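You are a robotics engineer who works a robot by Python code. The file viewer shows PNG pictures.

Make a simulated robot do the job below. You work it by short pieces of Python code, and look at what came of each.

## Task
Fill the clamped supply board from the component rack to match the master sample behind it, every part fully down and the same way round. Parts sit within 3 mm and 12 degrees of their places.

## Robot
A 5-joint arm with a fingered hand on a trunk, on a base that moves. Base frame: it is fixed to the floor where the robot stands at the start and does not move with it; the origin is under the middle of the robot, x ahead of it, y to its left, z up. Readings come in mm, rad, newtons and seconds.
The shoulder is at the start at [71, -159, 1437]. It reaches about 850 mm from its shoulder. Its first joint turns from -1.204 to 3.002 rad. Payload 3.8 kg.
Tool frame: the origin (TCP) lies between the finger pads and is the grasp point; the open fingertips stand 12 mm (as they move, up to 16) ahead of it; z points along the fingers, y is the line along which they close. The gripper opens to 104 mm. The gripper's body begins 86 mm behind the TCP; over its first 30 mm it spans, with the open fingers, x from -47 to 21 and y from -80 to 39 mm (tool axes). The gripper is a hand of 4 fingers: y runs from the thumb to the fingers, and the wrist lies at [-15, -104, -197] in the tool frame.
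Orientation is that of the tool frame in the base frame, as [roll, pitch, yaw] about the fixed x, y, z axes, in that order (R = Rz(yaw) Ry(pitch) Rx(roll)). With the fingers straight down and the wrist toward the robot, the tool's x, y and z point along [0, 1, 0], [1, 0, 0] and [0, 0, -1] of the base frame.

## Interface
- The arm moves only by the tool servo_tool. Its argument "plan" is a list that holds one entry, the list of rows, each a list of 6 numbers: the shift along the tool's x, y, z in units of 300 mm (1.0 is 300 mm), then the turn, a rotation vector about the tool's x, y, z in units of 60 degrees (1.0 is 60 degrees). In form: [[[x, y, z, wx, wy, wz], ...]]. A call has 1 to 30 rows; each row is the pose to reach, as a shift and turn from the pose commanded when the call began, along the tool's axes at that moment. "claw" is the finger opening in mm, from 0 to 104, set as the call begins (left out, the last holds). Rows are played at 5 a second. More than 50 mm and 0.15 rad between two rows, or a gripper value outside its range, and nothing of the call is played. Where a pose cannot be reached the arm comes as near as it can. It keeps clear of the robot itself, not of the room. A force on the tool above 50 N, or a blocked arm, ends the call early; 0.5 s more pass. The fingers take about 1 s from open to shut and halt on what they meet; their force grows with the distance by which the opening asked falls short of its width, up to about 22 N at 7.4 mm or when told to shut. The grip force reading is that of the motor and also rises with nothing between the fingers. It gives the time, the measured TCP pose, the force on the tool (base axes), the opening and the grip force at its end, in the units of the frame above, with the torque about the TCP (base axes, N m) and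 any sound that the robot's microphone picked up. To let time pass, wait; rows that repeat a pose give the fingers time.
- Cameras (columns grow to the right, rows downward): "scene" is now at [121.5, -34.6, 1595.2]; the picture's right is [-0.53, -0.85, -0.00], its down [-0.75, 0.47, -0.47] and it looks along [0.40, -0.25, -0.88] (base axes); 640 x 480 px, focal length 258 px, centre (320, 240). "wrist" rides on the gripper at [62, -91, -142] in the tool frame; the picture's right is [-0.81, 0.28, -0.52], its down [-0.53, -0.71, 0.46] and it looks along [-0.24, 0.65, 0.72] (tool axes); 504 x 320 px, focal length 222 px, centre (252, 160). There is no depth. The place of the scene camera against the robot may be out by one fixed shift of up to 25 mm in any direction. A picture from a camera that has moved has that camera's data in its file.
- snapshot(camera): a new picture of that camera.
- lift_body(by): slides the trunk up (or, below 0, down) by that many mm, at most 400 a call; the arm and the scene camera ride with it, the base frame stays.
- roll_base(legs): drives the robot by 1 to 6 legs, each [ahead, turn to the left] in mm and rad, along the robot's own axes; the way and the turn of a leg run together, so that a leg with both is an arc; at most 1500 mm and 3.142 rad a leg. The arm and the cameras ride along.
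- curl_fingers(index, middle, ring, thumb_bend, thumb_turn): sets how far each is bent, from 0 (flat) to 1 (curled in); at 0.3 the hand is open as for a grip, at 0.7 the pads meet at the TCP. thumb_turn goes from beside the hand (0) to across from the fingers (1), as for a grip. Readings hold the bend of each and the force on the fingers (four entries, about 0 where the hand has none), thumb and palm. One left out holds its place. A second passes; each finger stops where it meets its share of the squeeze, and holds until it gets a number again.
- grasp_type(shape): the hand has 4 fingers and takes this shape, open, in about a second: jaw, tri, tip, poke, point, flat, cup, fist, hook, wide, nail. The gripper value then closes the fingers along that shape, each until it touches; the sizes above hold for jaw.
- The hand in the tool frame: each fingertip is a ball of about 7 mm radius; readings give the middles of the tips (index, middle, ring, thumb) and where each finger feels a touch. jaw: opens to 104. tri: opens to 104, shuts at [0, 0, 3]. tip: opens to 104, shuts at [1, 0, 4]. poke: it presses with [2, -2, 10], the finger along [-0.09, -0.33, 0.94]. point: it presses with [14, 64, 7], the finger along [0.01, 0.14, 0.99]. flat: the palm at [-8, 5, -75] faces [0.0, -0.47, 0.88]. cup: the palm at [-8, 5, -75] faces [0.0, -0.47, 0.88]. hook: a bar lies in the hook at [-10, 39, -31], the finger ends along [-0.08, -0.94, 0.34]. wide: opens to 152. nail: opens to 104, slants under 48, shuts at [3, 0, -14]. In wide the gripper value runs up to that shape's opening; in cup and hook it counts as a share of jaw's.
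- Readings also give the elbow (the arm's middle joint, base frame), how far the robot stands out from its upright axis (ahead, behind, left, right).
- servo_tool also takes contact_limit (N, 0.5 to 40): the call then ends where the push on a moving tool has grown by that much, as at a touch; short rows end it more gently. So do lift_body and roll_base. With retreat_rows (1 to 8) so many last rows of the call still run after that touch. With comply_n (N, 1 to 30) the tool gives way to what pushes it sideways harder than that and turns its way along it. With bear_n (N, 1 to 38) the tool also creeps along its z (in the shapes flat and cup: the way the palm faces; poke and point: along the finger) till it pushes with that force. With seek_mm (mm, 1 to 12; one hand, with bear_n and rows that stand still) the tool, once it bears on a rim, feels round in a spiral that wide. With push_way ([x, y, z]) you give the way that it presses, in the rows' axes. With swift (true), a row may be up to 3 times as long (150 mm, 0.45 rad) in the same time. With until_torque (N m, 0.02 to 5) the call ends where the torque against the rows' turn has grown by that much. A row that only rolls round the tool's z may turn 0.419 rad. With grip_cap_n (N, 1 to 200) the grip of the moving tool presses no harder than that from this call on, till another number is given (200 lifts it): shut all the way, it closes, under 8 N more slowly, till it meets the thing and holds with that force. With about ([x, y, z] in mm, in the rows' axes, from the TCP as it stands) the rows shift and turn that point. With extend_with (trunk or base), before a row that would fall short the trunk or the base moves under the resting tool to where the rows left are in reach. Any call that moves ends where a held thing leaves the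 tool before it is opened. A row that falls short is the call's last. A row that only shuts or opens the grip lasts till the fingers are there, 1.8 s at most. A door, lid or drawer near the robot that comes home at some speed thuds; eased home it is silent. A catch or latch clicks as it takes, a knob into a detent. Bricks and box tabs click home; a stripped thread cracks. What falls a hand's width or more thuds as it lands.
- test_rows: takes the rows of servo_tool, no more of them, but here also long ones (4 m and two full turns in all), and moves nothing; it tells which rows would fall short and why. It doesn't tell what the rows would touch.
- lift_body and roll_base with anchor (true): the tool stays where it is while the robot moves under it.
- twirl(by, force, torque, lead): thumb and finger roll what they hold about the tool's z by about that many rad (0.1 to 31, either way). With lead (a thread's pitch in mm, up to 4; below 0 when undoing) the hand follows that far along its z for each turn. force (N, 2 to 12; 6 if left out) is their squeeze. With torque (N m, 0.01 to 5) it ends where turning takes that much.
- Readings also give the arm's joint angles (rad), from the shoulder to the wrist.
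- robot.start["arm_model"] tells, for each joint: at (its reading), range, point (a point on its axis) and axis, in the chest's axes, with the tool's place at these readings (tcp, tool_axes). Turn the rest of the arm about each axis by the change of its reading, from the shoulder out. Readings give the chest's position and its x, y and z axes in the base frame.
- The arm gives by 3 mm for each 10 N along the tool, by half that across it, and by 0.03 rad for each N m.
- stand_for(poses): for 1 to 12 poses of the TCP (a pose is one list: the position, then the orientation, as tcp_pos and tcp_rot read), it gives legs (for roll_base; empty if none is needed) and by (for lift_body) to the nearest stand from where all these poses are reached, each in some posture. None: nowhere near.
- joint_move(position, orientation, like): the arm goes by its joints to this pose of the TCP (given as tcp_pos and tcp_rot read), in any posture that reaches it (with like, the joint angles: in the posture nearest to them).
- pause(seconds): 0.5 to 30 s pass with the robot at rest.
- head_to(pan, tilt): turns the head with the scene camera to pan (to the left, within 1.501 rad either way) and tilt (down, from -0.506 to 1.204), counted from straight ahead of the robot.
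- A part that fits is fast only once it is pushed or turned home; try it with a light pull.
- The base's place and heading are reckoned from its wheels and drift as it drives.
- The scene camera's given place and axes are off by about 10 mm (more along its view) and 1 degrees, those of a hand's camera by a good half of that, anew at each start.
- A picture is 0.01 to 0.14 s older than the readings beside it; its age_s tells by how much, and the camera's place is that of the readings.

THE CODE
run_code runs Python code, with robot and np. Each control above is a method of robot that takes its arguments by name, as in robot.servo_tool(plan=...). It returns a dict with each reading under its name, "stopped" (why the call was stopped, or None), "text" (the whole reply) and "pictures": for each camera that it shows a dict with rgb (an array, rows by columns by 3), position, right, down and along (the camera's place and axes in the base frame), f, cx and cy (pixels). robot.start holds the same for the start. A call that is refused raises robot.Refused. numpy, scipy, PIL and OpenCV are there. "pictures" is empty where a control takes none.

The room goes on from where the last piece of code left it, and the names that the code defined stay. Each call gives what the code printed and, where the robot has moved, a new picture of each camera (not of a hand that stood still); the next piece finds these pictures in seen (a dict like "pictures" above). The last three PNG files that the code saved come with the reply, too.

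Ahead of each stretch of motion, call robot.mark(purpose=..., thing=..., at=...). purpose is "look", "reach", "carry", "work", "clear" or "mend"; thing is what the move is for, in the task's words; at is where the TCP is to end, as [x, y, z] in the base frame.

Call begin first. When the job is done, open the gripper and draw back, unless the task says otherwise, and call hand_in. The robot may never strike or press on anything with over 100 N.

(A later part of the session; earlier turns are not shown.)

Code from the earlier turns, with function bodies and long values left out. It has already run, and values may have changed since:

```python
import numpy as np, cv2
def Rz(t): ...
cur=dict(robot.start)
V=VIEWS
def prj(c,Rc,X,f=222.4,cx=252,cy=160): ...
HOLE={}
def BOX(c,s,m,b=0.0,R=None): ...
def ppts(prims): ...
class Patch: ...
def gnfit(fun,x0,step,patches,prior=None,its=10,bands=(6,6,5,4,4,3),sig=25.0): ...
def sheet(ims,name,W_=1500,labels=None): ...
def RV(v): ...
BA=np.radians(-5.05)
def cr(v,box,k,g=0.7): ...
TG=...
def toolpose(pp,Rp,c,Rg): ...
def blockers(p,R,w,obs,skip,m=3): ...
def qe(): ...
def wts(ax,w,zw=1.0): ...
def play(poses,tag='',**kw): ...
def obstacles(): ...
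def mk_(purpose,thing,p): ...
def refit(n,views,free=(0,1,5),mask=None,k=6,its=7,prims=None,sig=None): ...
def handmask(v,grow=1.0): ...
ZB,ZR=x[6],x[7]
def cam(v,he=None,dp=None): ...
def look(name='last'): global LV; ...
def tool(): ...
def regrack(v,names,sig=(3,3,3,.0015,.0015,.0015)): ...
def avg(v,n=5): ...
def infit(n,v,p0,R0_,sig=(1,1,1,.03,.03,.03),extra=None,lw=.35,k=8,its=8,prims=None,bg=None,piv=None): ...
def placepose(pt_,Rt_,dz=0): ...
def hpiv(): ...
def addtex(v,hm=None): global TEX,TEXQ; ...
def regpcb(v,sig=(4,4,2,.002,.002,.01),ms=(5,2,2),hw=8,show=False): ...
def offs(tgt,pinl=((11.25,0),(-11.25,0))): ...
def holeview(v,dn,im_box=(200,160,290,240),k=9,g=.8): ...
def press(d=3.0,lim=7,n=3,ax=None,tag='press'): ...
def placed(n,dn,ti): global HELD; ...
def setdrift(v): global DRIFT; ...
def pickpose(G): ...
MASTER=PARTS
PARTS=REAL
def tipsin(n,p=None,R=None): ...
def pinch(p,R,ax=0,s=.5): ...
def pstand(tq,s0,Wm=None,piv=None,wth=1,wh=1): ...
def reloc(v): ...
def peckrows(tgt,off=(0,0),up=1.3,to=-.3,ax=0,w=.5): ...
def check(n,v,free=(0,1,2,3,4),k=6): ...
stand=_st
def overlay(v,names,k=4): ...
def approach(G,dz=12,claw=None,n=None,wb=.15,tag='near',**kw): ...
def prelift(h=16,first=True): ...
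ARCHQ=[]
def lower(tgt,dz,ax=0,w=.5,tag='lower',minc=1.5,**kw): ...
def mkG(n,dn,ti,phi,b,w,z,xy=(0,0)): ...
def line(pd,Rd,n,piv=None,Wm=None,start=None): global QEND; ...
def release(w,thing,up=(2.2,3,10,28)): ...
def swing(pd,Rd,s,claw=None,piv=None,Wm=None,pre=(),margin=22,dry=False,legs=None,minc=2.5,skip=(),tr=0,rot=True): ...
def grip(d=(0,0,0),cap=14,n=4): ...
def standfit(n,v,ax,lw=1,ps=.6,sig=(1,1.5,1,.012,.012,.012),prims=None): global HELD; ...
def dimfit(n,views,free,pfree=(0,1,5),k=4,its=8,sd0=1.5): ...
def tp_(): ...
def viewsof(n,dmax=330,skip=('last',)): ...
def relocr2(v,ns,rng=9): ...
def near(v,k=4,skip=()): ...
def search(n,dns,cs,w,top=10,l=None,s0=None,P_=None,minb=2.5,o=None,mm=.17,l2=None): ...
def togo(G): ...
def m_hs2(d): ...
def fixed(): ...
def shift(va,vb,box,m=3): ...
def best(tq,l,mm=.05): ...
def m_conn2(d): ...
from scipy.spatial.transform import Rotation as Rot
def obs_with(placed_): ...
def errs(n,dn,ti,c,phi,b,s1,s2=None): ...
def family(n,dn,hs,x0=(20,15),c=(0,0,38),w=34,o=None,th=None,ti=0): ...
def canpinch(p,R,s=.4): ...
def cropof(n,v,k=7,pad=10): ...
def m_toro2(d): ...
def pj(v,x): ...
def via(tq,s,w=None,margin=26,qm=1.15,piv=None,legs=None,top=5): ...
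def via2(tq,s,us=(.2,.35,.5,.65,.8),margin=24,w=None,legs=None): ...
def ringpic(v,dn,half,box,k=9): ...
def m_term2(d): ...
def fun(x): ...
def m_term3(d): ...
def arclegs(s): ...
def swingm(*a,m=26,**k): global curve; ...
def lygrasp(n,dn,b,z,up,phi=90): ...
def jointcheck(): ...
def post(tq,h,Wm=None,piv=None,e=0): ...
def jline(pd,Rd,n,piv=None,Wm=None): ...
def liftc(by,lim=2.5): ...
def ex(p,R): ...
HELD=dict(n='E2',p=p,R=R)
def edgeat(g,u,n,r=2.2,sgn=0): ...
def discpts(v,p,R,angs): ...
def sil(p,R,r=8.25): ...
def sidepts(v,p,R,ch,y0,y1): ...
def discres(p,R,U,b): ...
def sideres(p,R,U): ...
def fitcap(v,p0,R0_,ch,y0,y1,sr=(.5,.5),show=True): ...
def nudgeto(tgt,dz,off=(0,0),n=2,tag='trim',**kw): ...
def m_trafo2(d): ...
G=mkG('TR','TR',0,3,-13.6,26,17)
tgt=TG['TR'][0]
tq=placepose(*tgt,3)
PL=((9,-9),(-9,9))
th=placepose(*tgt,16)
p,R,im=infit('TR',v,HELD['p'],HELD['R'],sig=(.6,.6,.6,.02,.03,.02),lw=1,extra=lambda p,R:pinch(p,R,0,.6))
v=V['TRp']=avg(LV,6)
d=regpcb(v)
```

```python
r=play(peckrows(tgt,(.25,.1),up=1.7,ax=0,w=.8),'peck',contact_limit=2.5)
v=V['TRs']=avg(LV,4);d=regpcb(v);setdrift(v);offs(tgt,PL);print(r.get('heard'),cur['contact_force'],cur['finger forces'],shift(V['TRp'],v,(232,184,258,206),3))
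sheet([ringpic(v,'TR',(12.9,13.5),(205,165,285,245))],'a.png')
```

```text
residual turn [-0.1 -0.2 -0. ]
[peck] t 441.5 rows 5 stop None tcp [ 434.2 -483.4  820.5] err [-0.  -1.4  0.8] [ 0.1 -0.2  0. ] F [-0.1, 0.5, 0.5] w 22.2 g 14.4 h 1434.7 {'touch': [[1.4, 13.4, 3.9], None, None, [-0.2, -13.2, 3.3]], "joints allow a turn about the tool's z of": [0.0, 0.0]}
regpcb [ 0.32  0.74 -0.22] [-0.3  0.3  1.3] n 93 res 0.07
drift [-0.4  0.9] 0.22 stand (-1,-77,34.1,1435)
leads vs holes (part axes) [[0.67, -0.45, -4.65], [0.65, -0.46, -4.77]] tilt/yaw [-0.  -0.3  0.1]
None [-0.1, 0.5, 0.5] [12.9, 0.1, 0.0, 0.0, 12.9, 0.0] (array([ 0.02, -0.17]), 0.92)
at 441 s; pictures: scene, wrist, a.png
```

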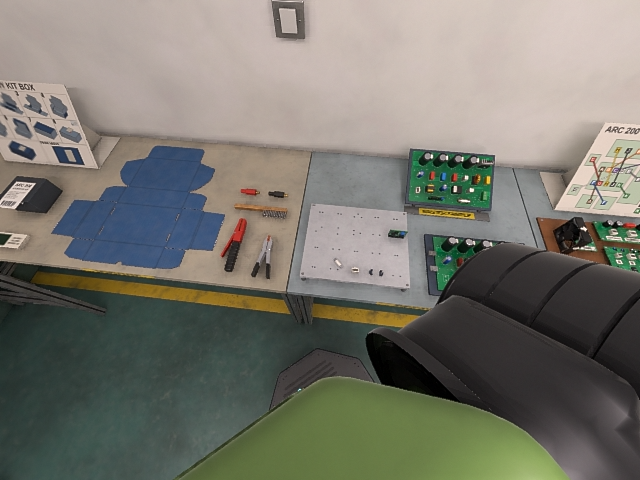

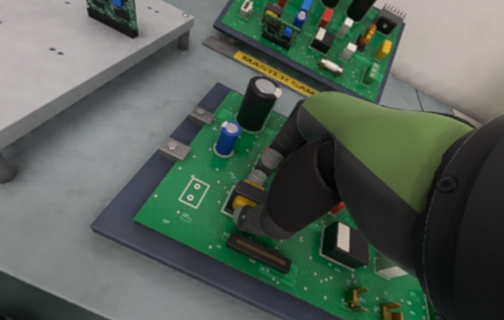

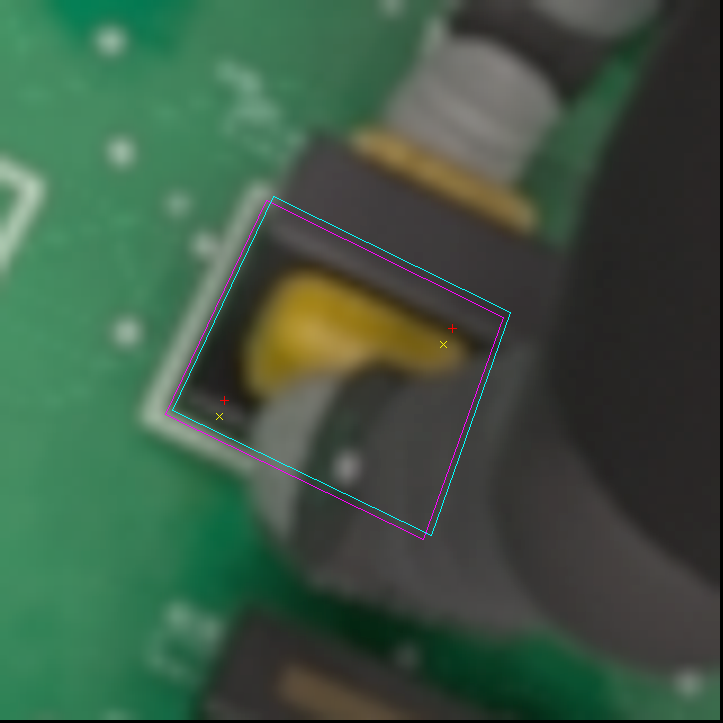

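```python
mk_('work','transformer',tool()[0]-[0,0,1])
r=press(4,5.5,n=4);print(r.get('heard'));cur.pop('heard',None)
v=avg(LV,4);d=regpcb(v);setdrift(v);offs(tgt,PL);print(cur['finger forces'],cur['touch'],shift(V['TRp'],v,(232,184,258,206),3))
pt,Rt=tool();o=obstacles()
for w_ in(30,32,34):print(w_,blockers(pt,Rt,w_,o,('TR',),10),blockers(pt+[0,0,3],Rt,w_,o,('TR',),10))
```

```text
[press] t 442.7 rows 4 stop stopped in row 4: the force on the tool changed by as much as was asked; the commanded pose now lies on the row's line, as far along as the tool got tcp [ 433.8 -482.3  819.8] err [-0.6 -0.1  3.5] [0.2 0.2 0.2] F [-0.1, 0.9, 1.6] w 22.3 g 14.0 h 1434.7 {'touch': [[0.4, 12.7, 3.3], None, None, [0.2, -12.7, 2.5]], "joints allow a turn about the tool's z of": [0.0, 0.0], 'stopped in row 4': "the force on the tool changed by as much as was asked; the commanded pose now lies on the row's line, as far along as the tool got"}
None
regpcb [ 0.96 -0.28  0.26] [-0.2  0.2 -0.4] n 97 res 0.07
drift [0.9 0.9] 0.12 stand (0,-77,34.0,1435)
leads vs holes (part axes) [[0.9, -0.76, -4.82], [0.88, -0.79, -5.11]] tilt/yaw [-0.6 -0.4  0.1]
[13.4, 0.0, 0.1, 0.1, 13.3, 0.0] [[0.4, 12.7, 3.3], None, None, [0.2, -12.7, 2.5]] (array([-0.22, -0.27]), 0.91)
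30 {'pcb': 9, 'socket': 4, 'RA': 4, 'E2': 7} {'socket': 6, 'RA': 5, 'E2': 9}
32 {'pcb': 9, 'socket': 3, 'RA': 3, 'E2': 7} {'socket': 6, 'RA': 5, 'E2': 9}
34 {'pcb': 9, 'socket': 3, 'RA': 2, 'E2': 7} {'socket': 6, 'RA': 4, 'E2': 9}
at 443 s; pictures: scene, wrist
```

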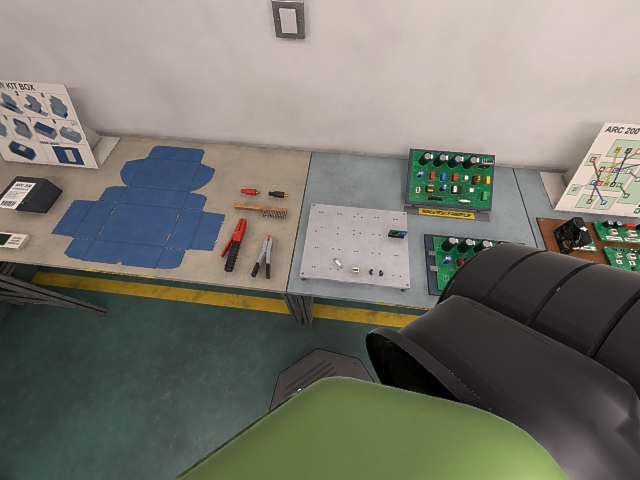

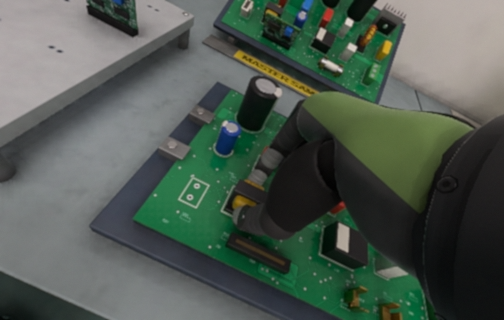

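```python
placed('TR','TR',0)
release(32,'transformer',up=(1.5,2.5,10,26))
v=V['TRc']=avg(LV,6);regpcb(v);ims=check('TR',v);setdrift(v);addtex(v);print(qe())
print(viewsof('CN'));print(HOLE['CN'],Rz(-BA)[:2,:2]@(HOLE['CN'][0]-TG['CN'][0][0][:2]))
print([(a['t'],np.round(a['c'],1),a.get('s'),a['m'] if isinstance(a['m'],int) else 'f') for a in m_conn2(PARTS['CN']['d'])])
search('CN',['CN'],[((0,0,10.5),phi,b) for phi in(-8,0,8) for b in(-15,-10,-5,0,5,10,15,20,25,30)],22,8,minb=2)
sheet(ims+[cropof('CN',V[k],8) for k in('TBd','TBh','WAm')],'a.png')
```

```text
[release] t 444.0 rows 4 stop None tcp [ 436.8 -482.9  846.2] err [2.  0.1 0.3] [-0.1  0.2 -0.2] F [0.4, -1.0, 0.4] w 33.8 g 0.0 h 1434.7 {"joints allow a turn about the tool's z of": [0.0, 0.0]}
regpcb [-0.61 -0.48 -0.25] [ 0.1 -0.1  0.1] n 76 res 0.07
TR refit [-0.66 -0.21 -0.24  0.23  4.73] sd [0.14 0.12 0.27 0.45 0.51] rms 6.5
drift [-1.4 -0.6] 0.16 stand (-1,-79,34.1,1435)
(array([-0.79,  0.9 ,  0.95,  0.44,  1.58]), 0.0030959083275943207)
[(191, 'WAm'), (232, 'r4'), (240, 'TBd'), (240, 'TBg'), (248, 'TBh'), (276, 'WBd0'), (282, 'TBl'), (289, 'RLd'), (289, 'RLg'), (298, 'WBh'), (310, 'E1h'), (328, 'RLl'), (328, 'TBh0')]
[[ 435.75 -438.09]
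 [ 423.8  -437.03]] [ 6. -0.]
[('b', array([0. , 0. , 6.9]), array([10.97,  5.98,  6.89]), 'f'), ('b', array([ 0. , -7.2,  8.5]), array([3.6 , 1.26, 4.48]), 'f'), ('c', array([ 6. ,  0. , -2.5]), None, 9), ('c', array([-6. ,  0. , -2.5]), None, 9)]
8.1 CN ti0 phi-8 b15 z10 pick 46,1345 [-0.95  1.07  2.02 -0.3   0.48] (10.2, 'FU') place 20,1345 [-0.62  0.88  1.83 -0.96  1.11] (3.1, 'pcb')
8.3 CN ti0 phi-8 b10 z10 pick 50,1365 [-0.99  1.07  1.92 -0.18  0.58] (10.2, 'FU') place 22,1365 [-0.67  0.9   1.75 -0.8   1.23] (3.0, 'pcb')
8.6 CN ti0 phi0 b15 z10 pick 47,1345 [-1.    1.14  1.98 -0.18  0.45] (9.6, 'cradle') place 20,1345 [-0.67  0.92  1.82 -0.83  1.06] (3.1, 'pcb')
8.6 CN ti0 phi-8 b20 z10 pick 46,1360 [-0.9   0.92  2.   -0.34  0.28] (10.3, 'FU') place 19,1310 [-0.6   0.92  1.95 -1.14  1.07] (3.1, 'pcb')
8.7 CN ti0 phi-8 b5 z10 pick 58,1405 [-1.01  0.96  1.71  0.01  0.63] (10.1, 'FU') place 23,1405 [-0.63  0.81  1.57 -0.6   1.2 ] (3.0, 'pcb')
8.8 CN ti0 phi0 b20 z10 pick 44,1330 [-0.96  1.12  2.06 -0.28  0.34] (9.5, 'cradle') place 16,1320 [-0.55  0.86  1.91 -1.    0.85] (3.1, 'pcb')
9.0 CN ti0 phi0 b10 z10 pick 58,1405 [-1.01  0.95  1.72  0.03  0.46] (9.7, 'cradle') place 21,1405 [-0.58  0.77  1.58 -0.6   0.97] (3.0, 'pcb')
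9.0 CN ti0 phi8 b20 z10 pick 46,1340 [-1.    1.15  1.99 -0.13  0.29] (9.4, 'cradle') place 16,1340 [-0.57  0.84  1.84 -0.83  0.74] (3.1, 'pcb')
at 444 s; pictures: scene, wrist, a.png
```

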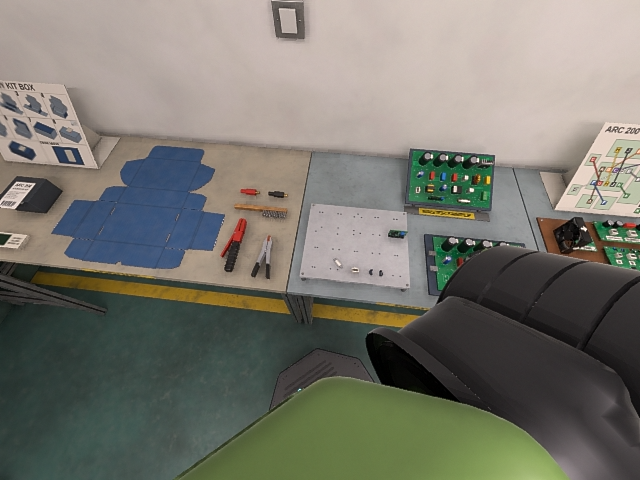

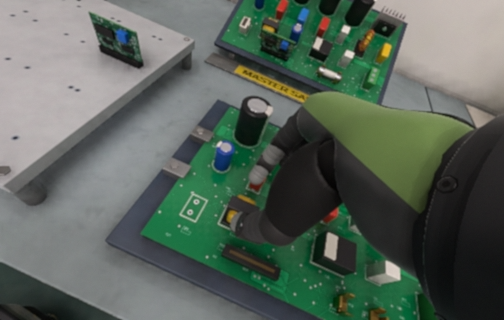

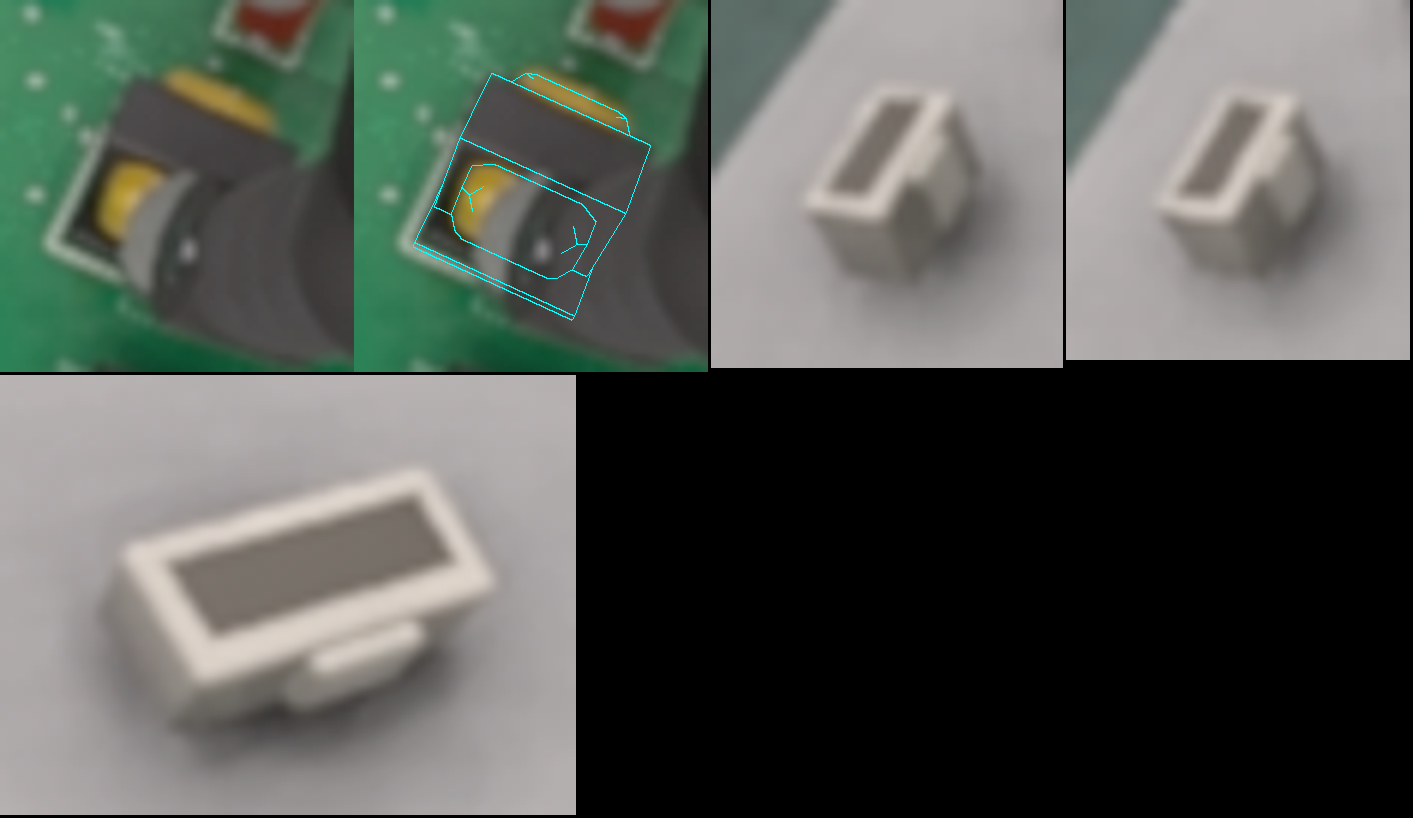

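```python
v=V['TRc']=avg(v,10)
a=overlay(v,['TR'],12)[0];b=overlay(V['TRh'],['TR'],1)
bak=dict(PARTS['TR']);PARTS['TR'].update(p=np.array([586.73,-27.51,ZR]),R=Rz(np.radians(-5)));b=overlay(V['TRh'],['TR'],12)[0];PARTS['TR'].update(bak)
sheet([a,b],'a.png')
```

```text
at 444 s; pictures: a.png
```

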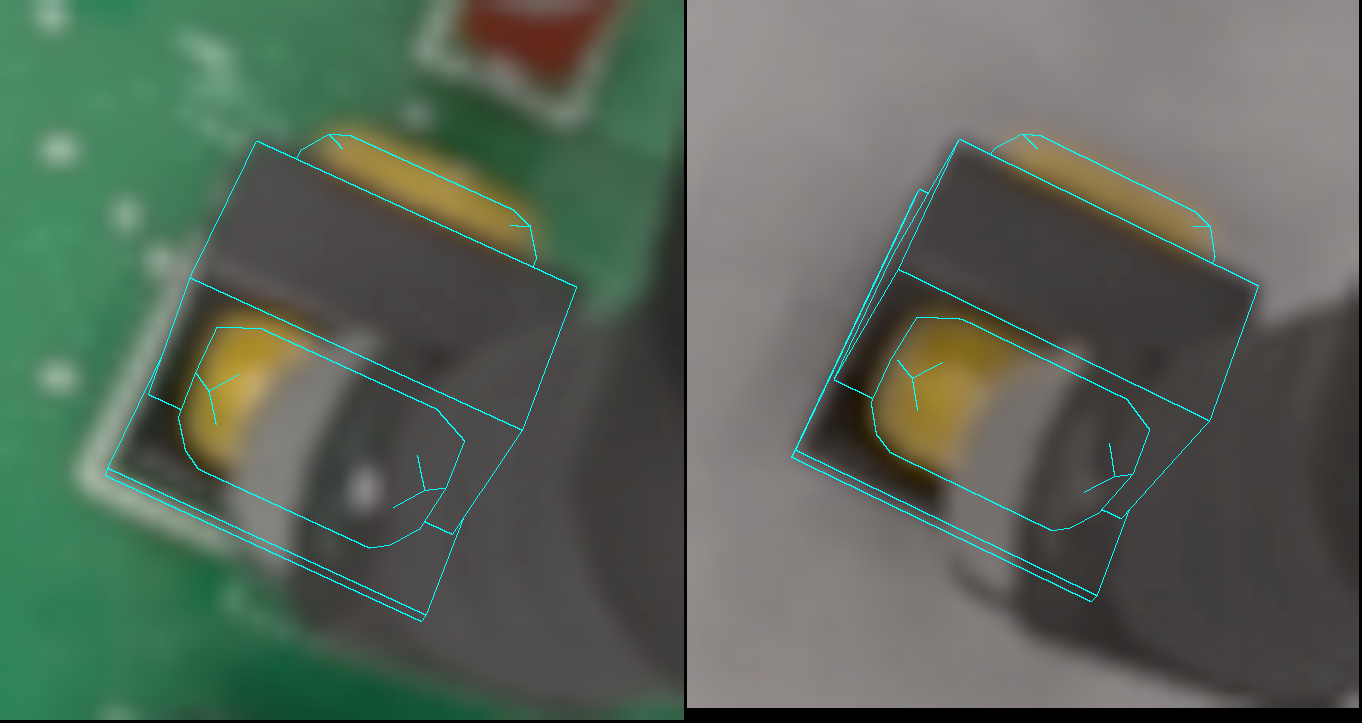

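```python
o=obs_with(['KD'])
for phi,b in((0,15),(-8,15),(0,10),(0,20)):
    G=mkG('CN','CN',0,phi,b,22,10.5);tq=toolpose(*TG['CN'][0],G['c'],G['Rg']);print(phi,b,blockers(*tq,30,o,('CN',),14))
print('KD');family('KD','KD',range(1390,1471,15),x0=(0,-20),c=(0,0,34),w=4)
search('KD',['KD'],[((0,0,33),phi,b) for phi in(0,) for b in(-35,-30,-25,-20,-15,-10,-5,0,5,10,15)],4,6)
print(viewsof('KD'));print(PARTS['KD']['p'],PARTS['KD']['d'],TG['KD'],MASTER['KD'] if 'KD' in MASTER else MASTER.keys())
def cropat(v,X,k=6,g=.7,pad=8):
    c,Rc=cam(v);U=prj(c,Rc,np.array(X,float));a=np.maximum(U.min(0)-pad,0).astype(int);b=np.minimum(U.max(0)+pad,[504,320]).astype(int);return cr(v,(a[0],a[1],b[0],b[1]),k,g)
sheet([cropof('KD',V[k],5) for k in('TRc','TRp0','CDd','CDh','TOh','r2','FBd')],'a.png')
```

```text
0 15 {'pcb': 3, 'table': 13, 'clampL2': 13, 'E1': 10}
-8 15 {'pcb': 3, 'table': 13, 'E1': 10}
0 10 {'pcb': 3, 'table': 13, 'clampL2': 13, 'E1': 9}
0 20 {'pcb': 3, 'table': 13, 'clampL2': 12, 'E1': 10}
KD
1390 [ -8.4 -45.2] 0.0 [-0.55  0.87  1.28  0.21  1.95] [-0.54  0.77  0.27  1.21  1.85] (25.7, 'rack', 12) (8.4, 'E2', 29)
1405 [-11.  -43.9] 0.0 [-0.52  0.83  1.26  0.16  1.91] [-0.5   0.75  0.24  1.17  1.83] (25.7, 'rack', 12) (9.5, 'E2', 29)
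1420 [-13.4 -42.2] 0.008 [-0.49  0.79  1.25  0.11  1.87] [-0.47  0.72  0.22  1.13  1.81] (25.8, 'rack', 12) (10.7, 'E2', 29)
1435 [-14.8 -39.8] 0.505 [-0.46  0.75  1.23  0.06  1.82] [-0.45  0.71  0.22  1.06  1.78] (25.8, 'rack', 12) (11.9, 'E2', 29)
1450 [-16.3 -37.2] 1.26 [-0.42  0.72  1.2   0.01  1.77] [-0.43  0.69  0.22  1.    1.75] (25.8, 'rack', 12) (12.9, 'E2', 1)
1465 [-18.1 -34.8] 1.111 [-0.39  0.68  1.18 -0.05  1.72] [-0.42  0.67  0.22  0.93  1.72] (25.8, 'rack', 12) (13.1, 'E2', 1)
4.2 KD ti0 phi0 b10 z33 pick 34,1445 [-0.27  0.65  1.48 -0.87  0.91] (61.2, 'table') place 20,1445 [-0.65  0.83  1.41 -0.37  1.02] (14.4, 'TR')
4.3 KD ti0 phi0 b-35 z33 pick 35,1360 [-0.7   1.07  1.45  0.08  1.97] (60.9, 'table') place 22,1360 [-0.79  1.03  1.02  0.71  1.77] (9.9, 'E2')
4.5 KD ti0 phi0 b-30 z33 pick 41,1420 [-0.65  0.92  1.26  0.1   1.83] (61.0, 'table') place 33,1415 [-0.73  0.84  0.69  0.82  1.66] (11.9, 'E2')
4.5 KD ti0 phi0 b-25 z33 pick 43,1435 [-0.66  0.9   1.27  0.02  1.78] (61.0, 'table') place 33,1435 [-0.71  0.82  0.72  0.71  1.58] (14.1, 'E2')
4.7 KD ti0 phi0 b-20 z33 pick 43,1435 [-0.67  0.92  1.33 -0.11  1.75] (61.1, 'table') place 30,1435 [-0.77  0.86  0.92  0.5   1.54] (14.8, 'TR')
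4.7 KD ti0 phi0 b15 z33 pick 34,1410 [-0.28  0.68  1.62 -1.05  0.88] (61.3, 'table') place 16,1410 [-0.63  0.87  1.59 -0.58  0.95] (14.4, 'TR')
[(169, 'CDd'), (170, 'CDg'), (202, 'FBd'), (203, 'FBd2'), (203, 'FBg'), (211, 'CDh'), (225, 'FBh'), (232, 'r2'), (271, 'RLd'), (271, 'RLg'), (278, 'r1'), (306, 'TOg'), (307, 'RLl'), (307, 'TOd'), (313, 'TRp0'), (319, 'TRc'), (320, 'RLh'), (324, 'E2l')]
[ 562.97 -285.99  825.64] [  5.43  53.78  41.87   0.45 -14.55  32.76  10.45  29.91] [(array([ 399.15, -503.85,  801.01]), array([[ 1.  ,  0.09,  0.  ],
       [-0.09,  1.  ,  0.  ],
       [ 0.  ,  0.  ,  1.  ]]))] {'mk': <function m_card at 0x7efe424a9580>, 'd': array([  5.43,  53.78,  41.87,   0.45, -14.55,  32.76,  10.45,  29.91]), 'p': array([ 398.77, -501.51,  802.19]), 'R': array([[ 1.  ,  0.09,  0.  ],
       [-0.09,  1.  ,  0.  ],
       [ 0.  ,  0.  ,  1.  ]])}
at 444 s; pictures: a.png
```

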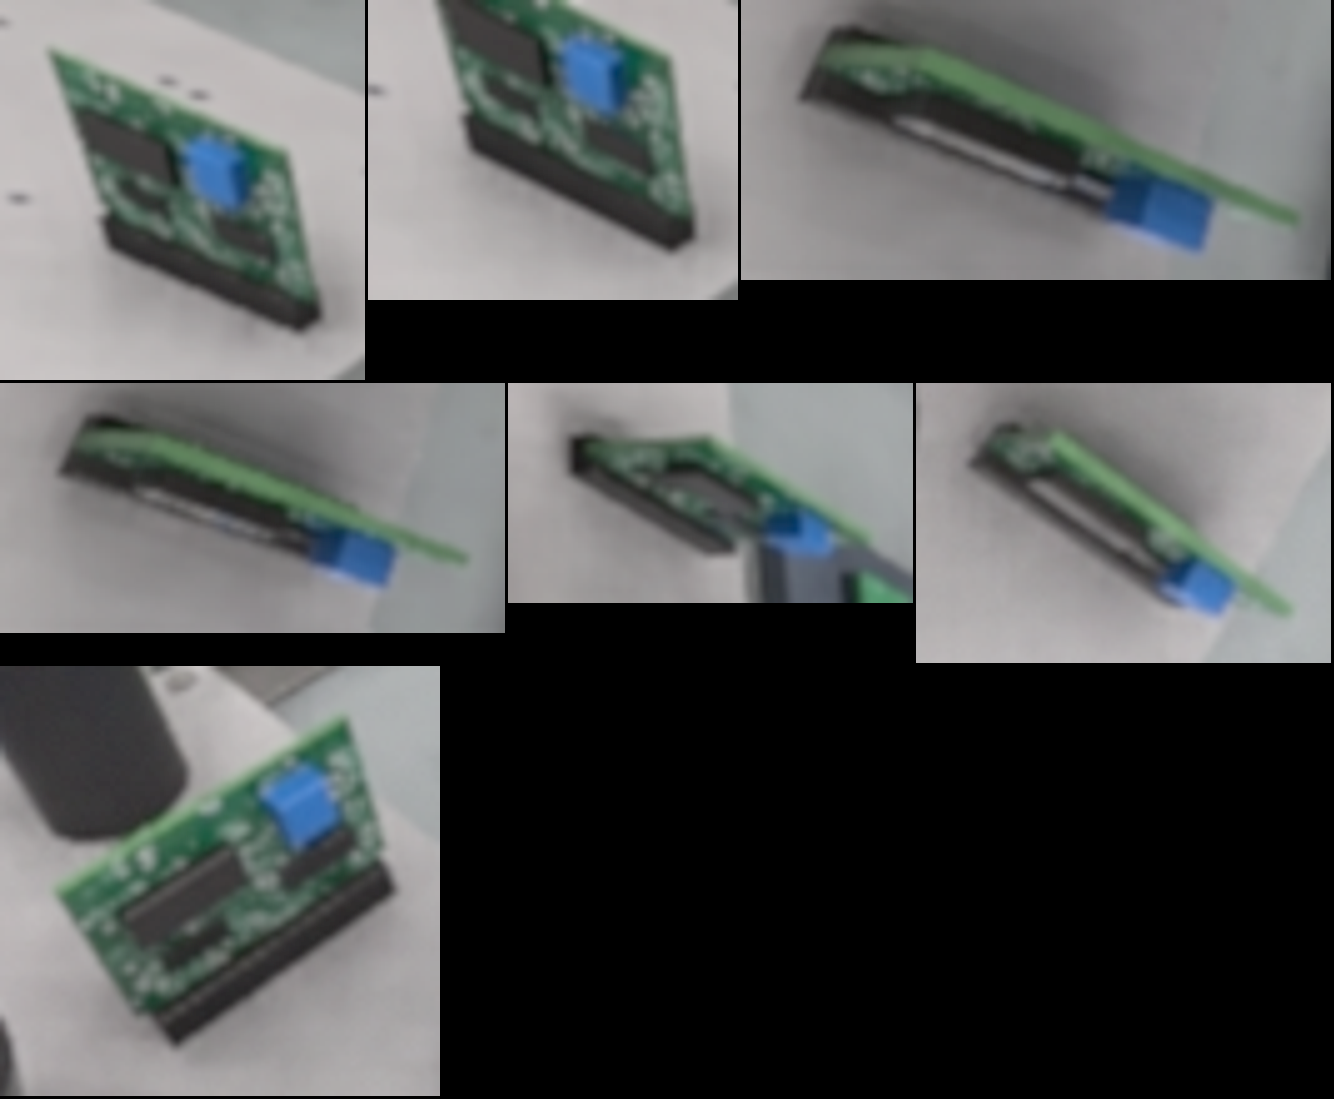

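```python
KV=['TRc','TRp0','CDd','CDh','TOh','r2','FBd','FBh']
for k in ('r2','FBd','FBh'):
    print(k,end=' ');regrack(V[k],[],sig=(2,2,1,.003,.003,.006))
def m_card2(d):
    # 0 W,1 top,2 shoulder,3 trimmer t,4 y,5 z,6 size,7 ic y,8 z,9 len,10 h,11 socket w,12 len,13 h,14 dy,15 dx
    return [BOX((0,0,(d[1]+d[2])/2),(1.6,d[0],d[1]-d[2]),0),BOX((-.8-d[3]/2,d[4],d[5]),(d[3],d[6],d[6]),1),BOX((-2.0,d[7],d[8]),(2.4,d[9],d[10]),2),BOX((d[15],d[14],d[13]/2),(d[11],d[12],d[13]),3)]
KD0=dict(PARTS['KD']);PARTS['KD']=dict(mk=m_card2,d=np.array([55,42,8.5,5.4,-14,32.3,9.5,10,29.5,24,7.5,9,50,7,0,0.]),p=np.r_[KD0['p'][:2]+[0,-.6],ZR],R=Rz(np.radians(-5.1)))
ims=dimfit('KD',KV,list(range(16)),pfree=(0,1,5),k=4,its=10,sd0=2);print(PARTS['KD']['p'],Rot.from_matrix(PARTS['KD']['R']).as_euler('xyz',degrees=True));sheet(ims,'a.png')
```

```text
r2 reg [-0.27  0.43  2.39] [ 0.37 -1.58 10.25] rms 45.7 {'h2a': [-0.4, 0.1], 'h2b': [0.3, -0.2], 'h9c': [0.1, 0.2]}
FBd reg [0.05 0.21 0.21] [ 0.07 -0.14 -0.09] rms 1.9 {'h2b': [0.0, 0.0], 'h4b': [-0.0, -0.0]}
FBh reg [ 0.05 -0.02 -0.12] [-0.01  0.05  0.11] rms 1.0 {'h2b': [-0.0, -0.0], 'h4b': [0.0, -0.0]}
KD pose [0.39 0.38 0.  ] d [ 55.3  41.9   9.1   6.2 -13.2  33.7   9.9  10.2  28.6  23.6  10.2  10.   50.5   8.7  -0.    1.1] rms 7.0
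[ 563.36 -286.21  826.1 ] [ 0.    0.   -4.84]
at 444 s; pictures: a.png
```

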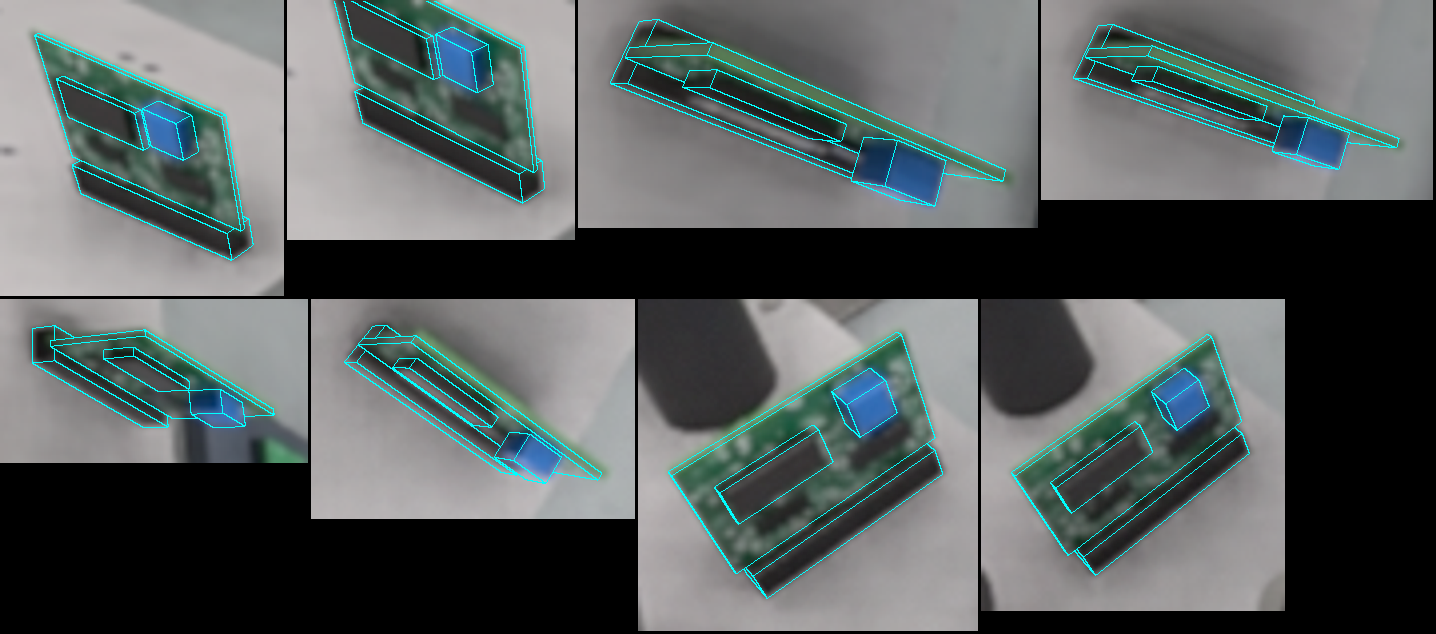

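```python
KV.remove('r2')
ims=dimfit('KD',KV,list(range(16)),pfree=(0,1,5),k=4,its=6,sd0=2);print(PARTS['KD']['p'],Rot.from_matrix(PARTS['KD']['R']).as_euler('xyz',degrees=True))
def m_sock(d):return [BOX((0,0,d[2]/2),d[:3],lambda X,n:np.where((n[:,2]>.5)&(np.abs(X[:,0]-d[5])<d[3]/2)&(np.abs(X[:,1]-d[6])<d[4]/2),1,0))]
PARTS['SK']=dict(mk=m_sock,d=np.array([9,50,8,3,42,0,0.]),p=np.array([399.2,-503.8,ZB]),R=Rz(BA))
print(viewsof('SK'))
SV=['TRp0','TRp','TRs','TRc','TOp0','TOc','CCc','CCp']
ims=dimfit('SK',SV,list(range(7)),pfree=(0,1,5),k=5,its=10,sd0=2);SK=PARTS.pop('SK');print(SK['p'],Rot.from_matrix(SK['R']).as_euler('xyz',degrees=True),SK['d']);sheet(ims,'a.png')
```

```text
KD pose [-0.04  0.   -0.  ] d [ 55.4  41.9   9.2   6.1 -13.1  33.7  10.   10.4  28.6  23.6  10.2  10.1  50.6   8.6  -0.    1.1] rms 7.0
[ 563.32 -286.21  826.1 ] [ 0.    0.   -4.91]
[(148, 'FBc'), (160, 'FBp'), (187, 'TRs'), (193, 'RAp0'), (193, 'TRp'), (205, 'RBp'), (207, 'TRp0'), (210, 'TRc'), (233, 'WBp'), (234, 'RLp'), (243, 'b2'), (251, 'WBc'), (260, 'WAp'), (265, 'CCp'), (272, 'WAc'), (278, 'WBp0'), (290, 'CCc'), (295, 'CCp0')]
SK pose [-0.03  0.48 -0.  ] d [ 9.5 50.9  8.5  2.6 41.  -0.1  0.3] rms 4.3
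[ 399.17 -503.32  800.01] [ 0.    0.   -5.07] [ 9.46 50.95  8.46  2.59 41.03 -0.11  0.27]
at 444 s; pictures: a.png
```

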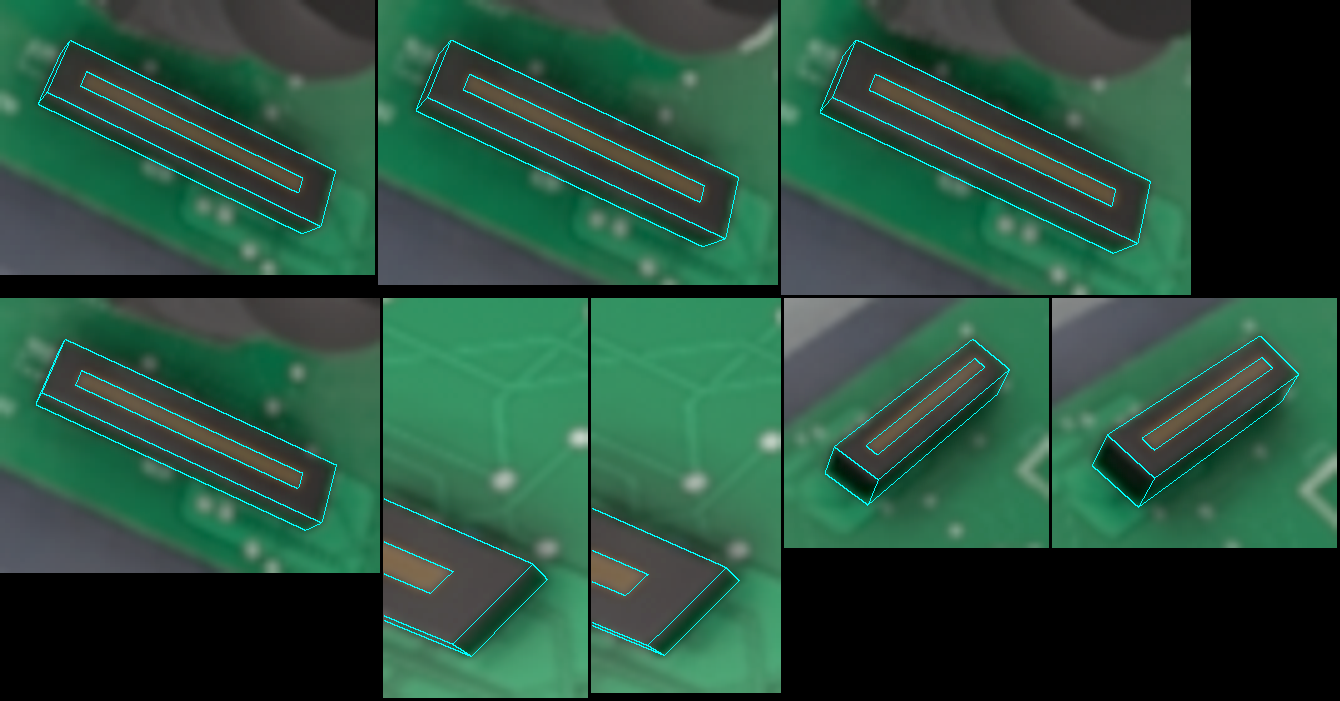

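```python
KDd=PARTS['KD']['d'].copy();RSK=dict(p=PARTS['KD']['p']+PARTS['KD']['R']@[1.1,0,0],R=Rz(BA))
def m_card3(d):return m_card2(d)[:3]+[BOX((0,0,(d[2]+d[17])/2),(1.6,d[16],d[2]-d[17]),4)]
# card tilt, with the rack socket held still
P_=PARTS['KD'];X=ppts(m_card2(KDd));Ps=[Patch(V[k_],X@P_['R'].T+P_['p'],mask=handmask(V[k_],3),pad=8) for k_ in KV]
def fun(x):
    Q=RV(np.r_[x[3:]]);pr=m_card2(KDd);s_=pr[3];s_['c']=Q.T@(s_['c']-[0,0,5]-x[:3])+[0,0,5];s_['R']=Q.T;return pr,P_['p']+P_['R']@(x[:3]+[0,0,5]-Q@[0,0,5]),P_['R']@Q
x,sd,rms=gnfit(fun,np.zeros(6),[.2,.2,.2,.015,.015,.015],Ps,lambda x:x/np.r_[2,2,.5,.05,.1,.05],its=6);print(x[:3],np.degrees(x[3:]),rms);_,p,R=fun(x)
PARTS['KD']=dict(mk=m_card3,d=np.r_[KDd,40,1.5],p=p,R=R)
fixed0=fixed
def fixed():
    o=fixed0();o['socket']=dict(p=np.array([399.1,-503.1,ZB]),R=Rz(BA),pr=[BOX((0,0,4.25),(9.5,51,8.5),0)]);o['rsock']=dict(p=RSK['p'],R=RSK['R'],pr=[BOX((0,0,4.25),(9.5,51,8.5),0)]);return o
TG['KD']=[(np.array([399.1,-503.1,ZB]),Rz(BA))];c=np.array([-.6,3,30.]);s_=stand()
for b in(6,8,10,12,14):e_=errs('KD','KD',0,c,0,b,s_);print(b,np.degrees(e_[0][1]).round(1),e_[0][0])
print(list(obstacles()))
```

```text
[0.9 0.1 0. ] [ 0.17 -1.74  0.19] 6.940616949710188
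6 1.4 [-0.33  0.69  1.52 -0.8   1.01]
8 0.1 [-0.31  0.67  1.52 -0.83  0.97]
10 -1.2 [-0.3   0.65  1.53 -0.87  0.93]
12 -2.7 [-0.28  0.63  1.53 -0.9   0.89]
14 -4.3 [-0.27  0.62  1.52 -0.93  0.86]
['rack', 'pcb', 'table', 'clampL1', 'clampL2', 'clampR1', 'clampR2', 'socket', 'clips', 'master', 'cradle', 'wall', 'bench2', 'chart', 'rsock', 'CA', 'CB', 'CD', 'CC', 'RL', 'TR', 'TO', 'HS', 'CN', 'WA', 'FB', 'FY', 'RA', 'RB', 'TB', 'WB', 'E1', 'E2', 'FU', 'KD']
at 444 s; pictures: none, as the robot has not moved
```

```python
G=mkG('KD','KD',0,0,8.2,4,30,(-.6,3));tp=pickpose(G);s=stand()
tq=toolpose(*TG['KD'][0],G['c'],G['Rg']);pstand(tq,(21,s[3]),wh=100);o=obstacles();print(blockers(*tp,20,o,(),12),blockers(*tq,18,o,('KD',),15))
mk_('reach','card',tp[0])
swing(tp[0]+[0,0,34],tp[1],s,claw=20,rot=False)
v=V['KDh']=avg(LV,6);print(near(v));relocr2(v,['KD'])
sheet(overlay(v,['KD'],7),'a.png');print(togo(G));jointcheck()
```

```text
stand (-1,-79,19.9,1435) [-0.66  0.84  1.42 -0.35  1.06] [0. 0. 0.]
{'KD': 7} {'TR': 8}
swing raise 0 q [-0.37  0.74  1.66 -0.93  1.04] sweep {'KD': (23.8, 0), 'rsock': (50.7, 0), 'rack': (55.4, 0)} path {'TR': (20.8, 0), 'KD': (23.8, 57), 'RA': (25.2, 0)} rows 14
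nudge ['5/4', '10/4', '0/5']
[swing] t 447.2 rows 14 stop None tcp [ 558.3 -285.5  894. ] err [-4.3 -2.6  0.4] [ 0.1  0.  -0. ] F [0.1, -0.4, -0.2] w 17.5 g 0.1 h 1434.7 {"joints allow a turn about the tool's z of": [0.0, 0.0]}
[]
coarse 11.0 [0.5 2. ] 0.0
drift [-1.8  1.3] 0.12 stand (-2,-77,34.0,1435)
reg [ 0.89  1.62 -0.39] [-5.05 -0.81 -2.34] rms 8.0 {'h1b': [-0.0, -0.5], 'h2a': [0.6, 0.1], 'h2b': [0.1, -0.2], 'h3a': [0.2, 0.1], 'h3b': [-0.2, 0.2], 'h9a': [-0.3, 0.1], 'h9b': [-0.4, 0.2], 'h9c': [-0.3, 0.2], 'hAa': [0.1, -0.1], 'hAb': [0.2, -0.1], 'hAc': [0.2, -0.1]}
drift [-0.4  4. ] -0.02 stand (-1,-74,33.9,1435)
[  2.73  -0.43 -34.55]
[-0.39  0.75  1.67 -0.93  1.06] fk-tool [-2.8 -0.6 -1.4] [ 0.3  0.1 -0.1] [-0.3, -78.2, 1434.7] [-887.0, 53.0] (array([-0.38,  0.75,  1.67, -0.93,  1.05]), -0.0007727182385624102)
at 447 s; pictures: scene, wrist, a.png
```

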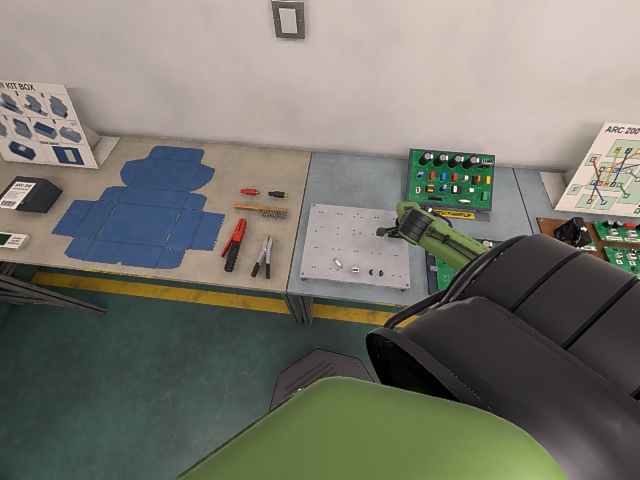

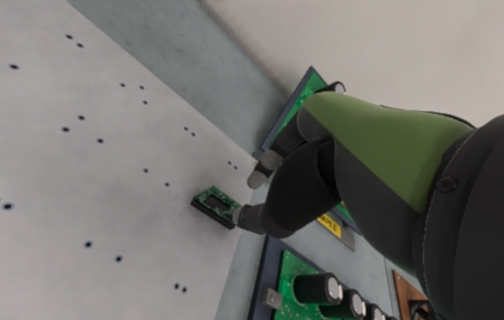

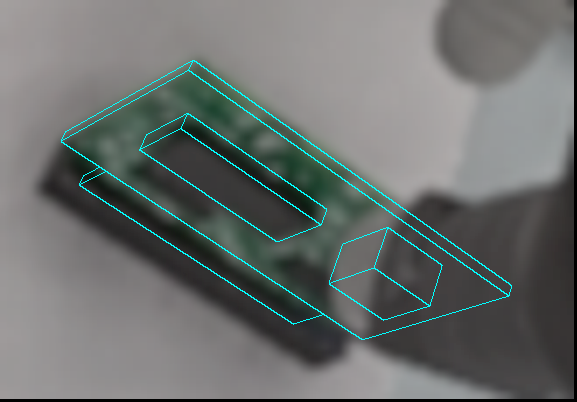

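```python
regrack(v,[],sig=(2,2,1,.003,.003,.004));setdrift(v)
approach(G,dz=0,n=5,wb=.4)
v=V['KDd']=avg(LV,6);regrack(v,[],sig=(2,2,1,.002,.002,.004));setdrift(v);print(togo(G));tipsin('KD')
prk=m_card2(KDd);prk[3]['c']=prk[3]['c']-[.95,0,0]
p,R,ims=refit('KD',[v],free=(0,1),k=7,prims=prk);sheet(ims,'a.png')
```

```text
reg [-0.08  0.04 -0.11] [-0.15 -0.45 -0.12] rms 53.0 {'h1b': [0.0, -0.5], 'h2a': [0.5, 0.1], 'h2b': [0.1, -0.2], 'h3a': [0.2, 0.1], 'h3b': [-0.3, 0.2], 'h9a': [-0.3, 0.2], 'h9b': [-0.4, 0.2], 'h9c': [-0.3, 0.2], 'hAa': [0.1, -0.1], 'hAb': [0.2, -0.0], 'hAc': [0.3, -0.1]}
drift [-0.5  4.1] -0.02 stand (-1,-74,33.9,1435)
left over [-0.1 -0.3  0. ] {'KD': (5.5, 4), 'rsock': (17.1, 4), 'rack': (22.0, 4)}
[near] t 448.6 rows 5 stop None tcp [ 564.9 -280.8  858.4] err [ 2.1  2.1 -1.2] [ 0.2 -0.1  0. ] F [-0.2, -0.5, -0.5] w 17.5 g 0.1 h 1434.7 {"joints allow a turn about the tool's z of": [0.0, 0.0]}
reg [ 1.73 -1.93 -0.4 ] [-0.64 -0.04  1.37] rms 13.6 {'h2a': [0.8, -0.9], 'h2b': [0.1, -1.2], 'h3a': [-0.4, -1.1], 'h3b': [-0.9, -0.9], 'h9a': [-0.1, 0.1], 'h9b': [-0.3, -0.1], 'h9c': [-0.3, 0.0], 'hAa': [-0.0, -0.1], 'hAb': [-0.0, 0.0], 'hAc': [0.1, 0.1]}
drift [0.9 1.2] 0.06 stand (1,-77,34.0,1435)
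[-4.33 -0.5   1.56]
tips in part [[21.3, 3.3, 27.2], [-14.4, 3.6, 28.5]] above rack [np.float64(27.9), np.float64(28.1)] [0.0, 0.0, 0.0, 0.0, 0.0, 0.0]
KD refit [ 0.03 -0.01] sd [0.06 0.13] rms 6.2
at 449 s; pictures: scene, wrist, a.png
```

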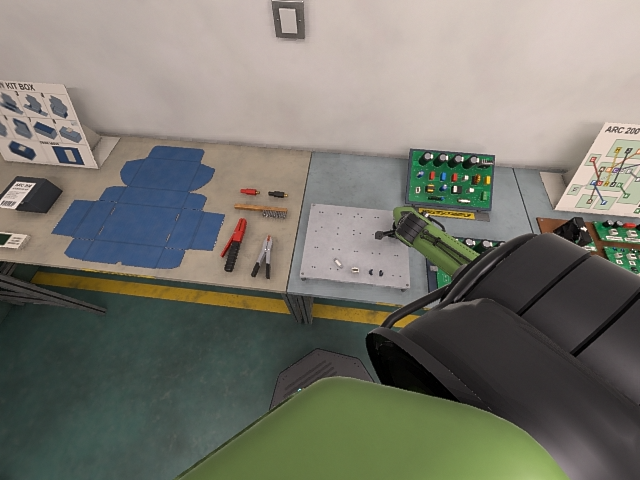

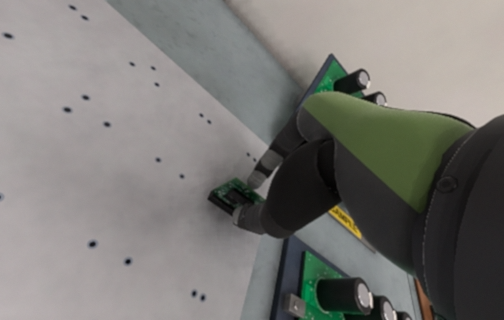

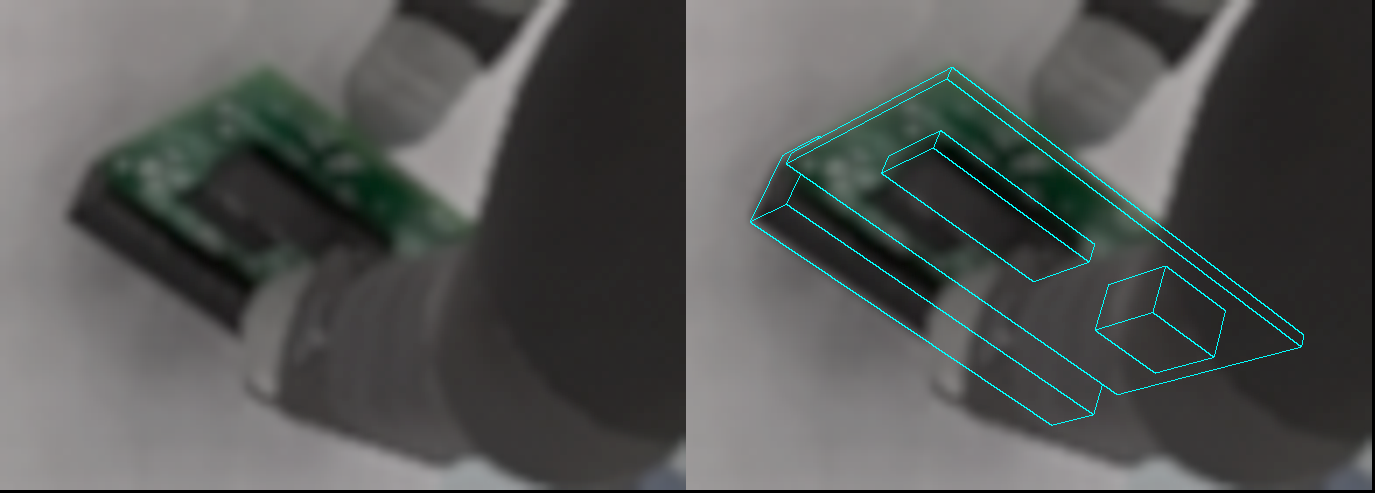

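```python
d=togo(G)*[.8,0,.6];pt,Rt=tool();play(line(pt+d,Rt,2,Wm=wts(Rt[:,1],.3)),'centre')
v=V['KDd']=avg(LV,6);regrack(v,[],sig=(2,2,1,.002,.002,.004));setdrift(v)
p,R,ims=refit('KD',[v],free=(0,1),k=7,prims=prk);print(togo(G));tipsin('KD',p,R)
```

```text
[centre] t 449.5 rows 2 stop None tcp [ 560.7 -283.6  860.4] err [-2.6 -0.9  1.4] [ 0.   0.1 -0.1] F [0.1, -0.2, -0.5] w 17.5 g 0.1 h 1434.7 {"joints allow a turn about the tool's z of": [0.0, 0.0]}
reg [ 1.58  1.54 -0.07] [-3.36  0.77 -0.06] rms 53.0 {'h2a': [0.5, -0.1], 'h2b': [0.1, -0.3], 'h3a': [0.1, 0.1], 'h3b': [-0.4, 0.2], 'h9a': [-0.2, 0.0], 'h9b': [-0.5, -0.0], 'h9c': [-0.3, 0.1], 'hAa': [0.2, -0.0], 'hAb': [0.2, 0.1], 'hAc': [0.3, 0.1]}
drift [2.2 2.9] 0.08 stand (2,-75,34.0,1435)
KD refit [ 0.14 -0.36] sd [0.07 0.14] rms 5.8
[ 0.24 -0.7  -0.91]
tips in part [[16.7, 3.5, 29.8], [-19.0, 3.8, 31.2]] above rack [np.float64(30.3), np.float64(30.6)] [0.0, 0.0, 0.1, 0.0, 0.0, 0.0]
at 449 s; pictures: scene, wrist
```

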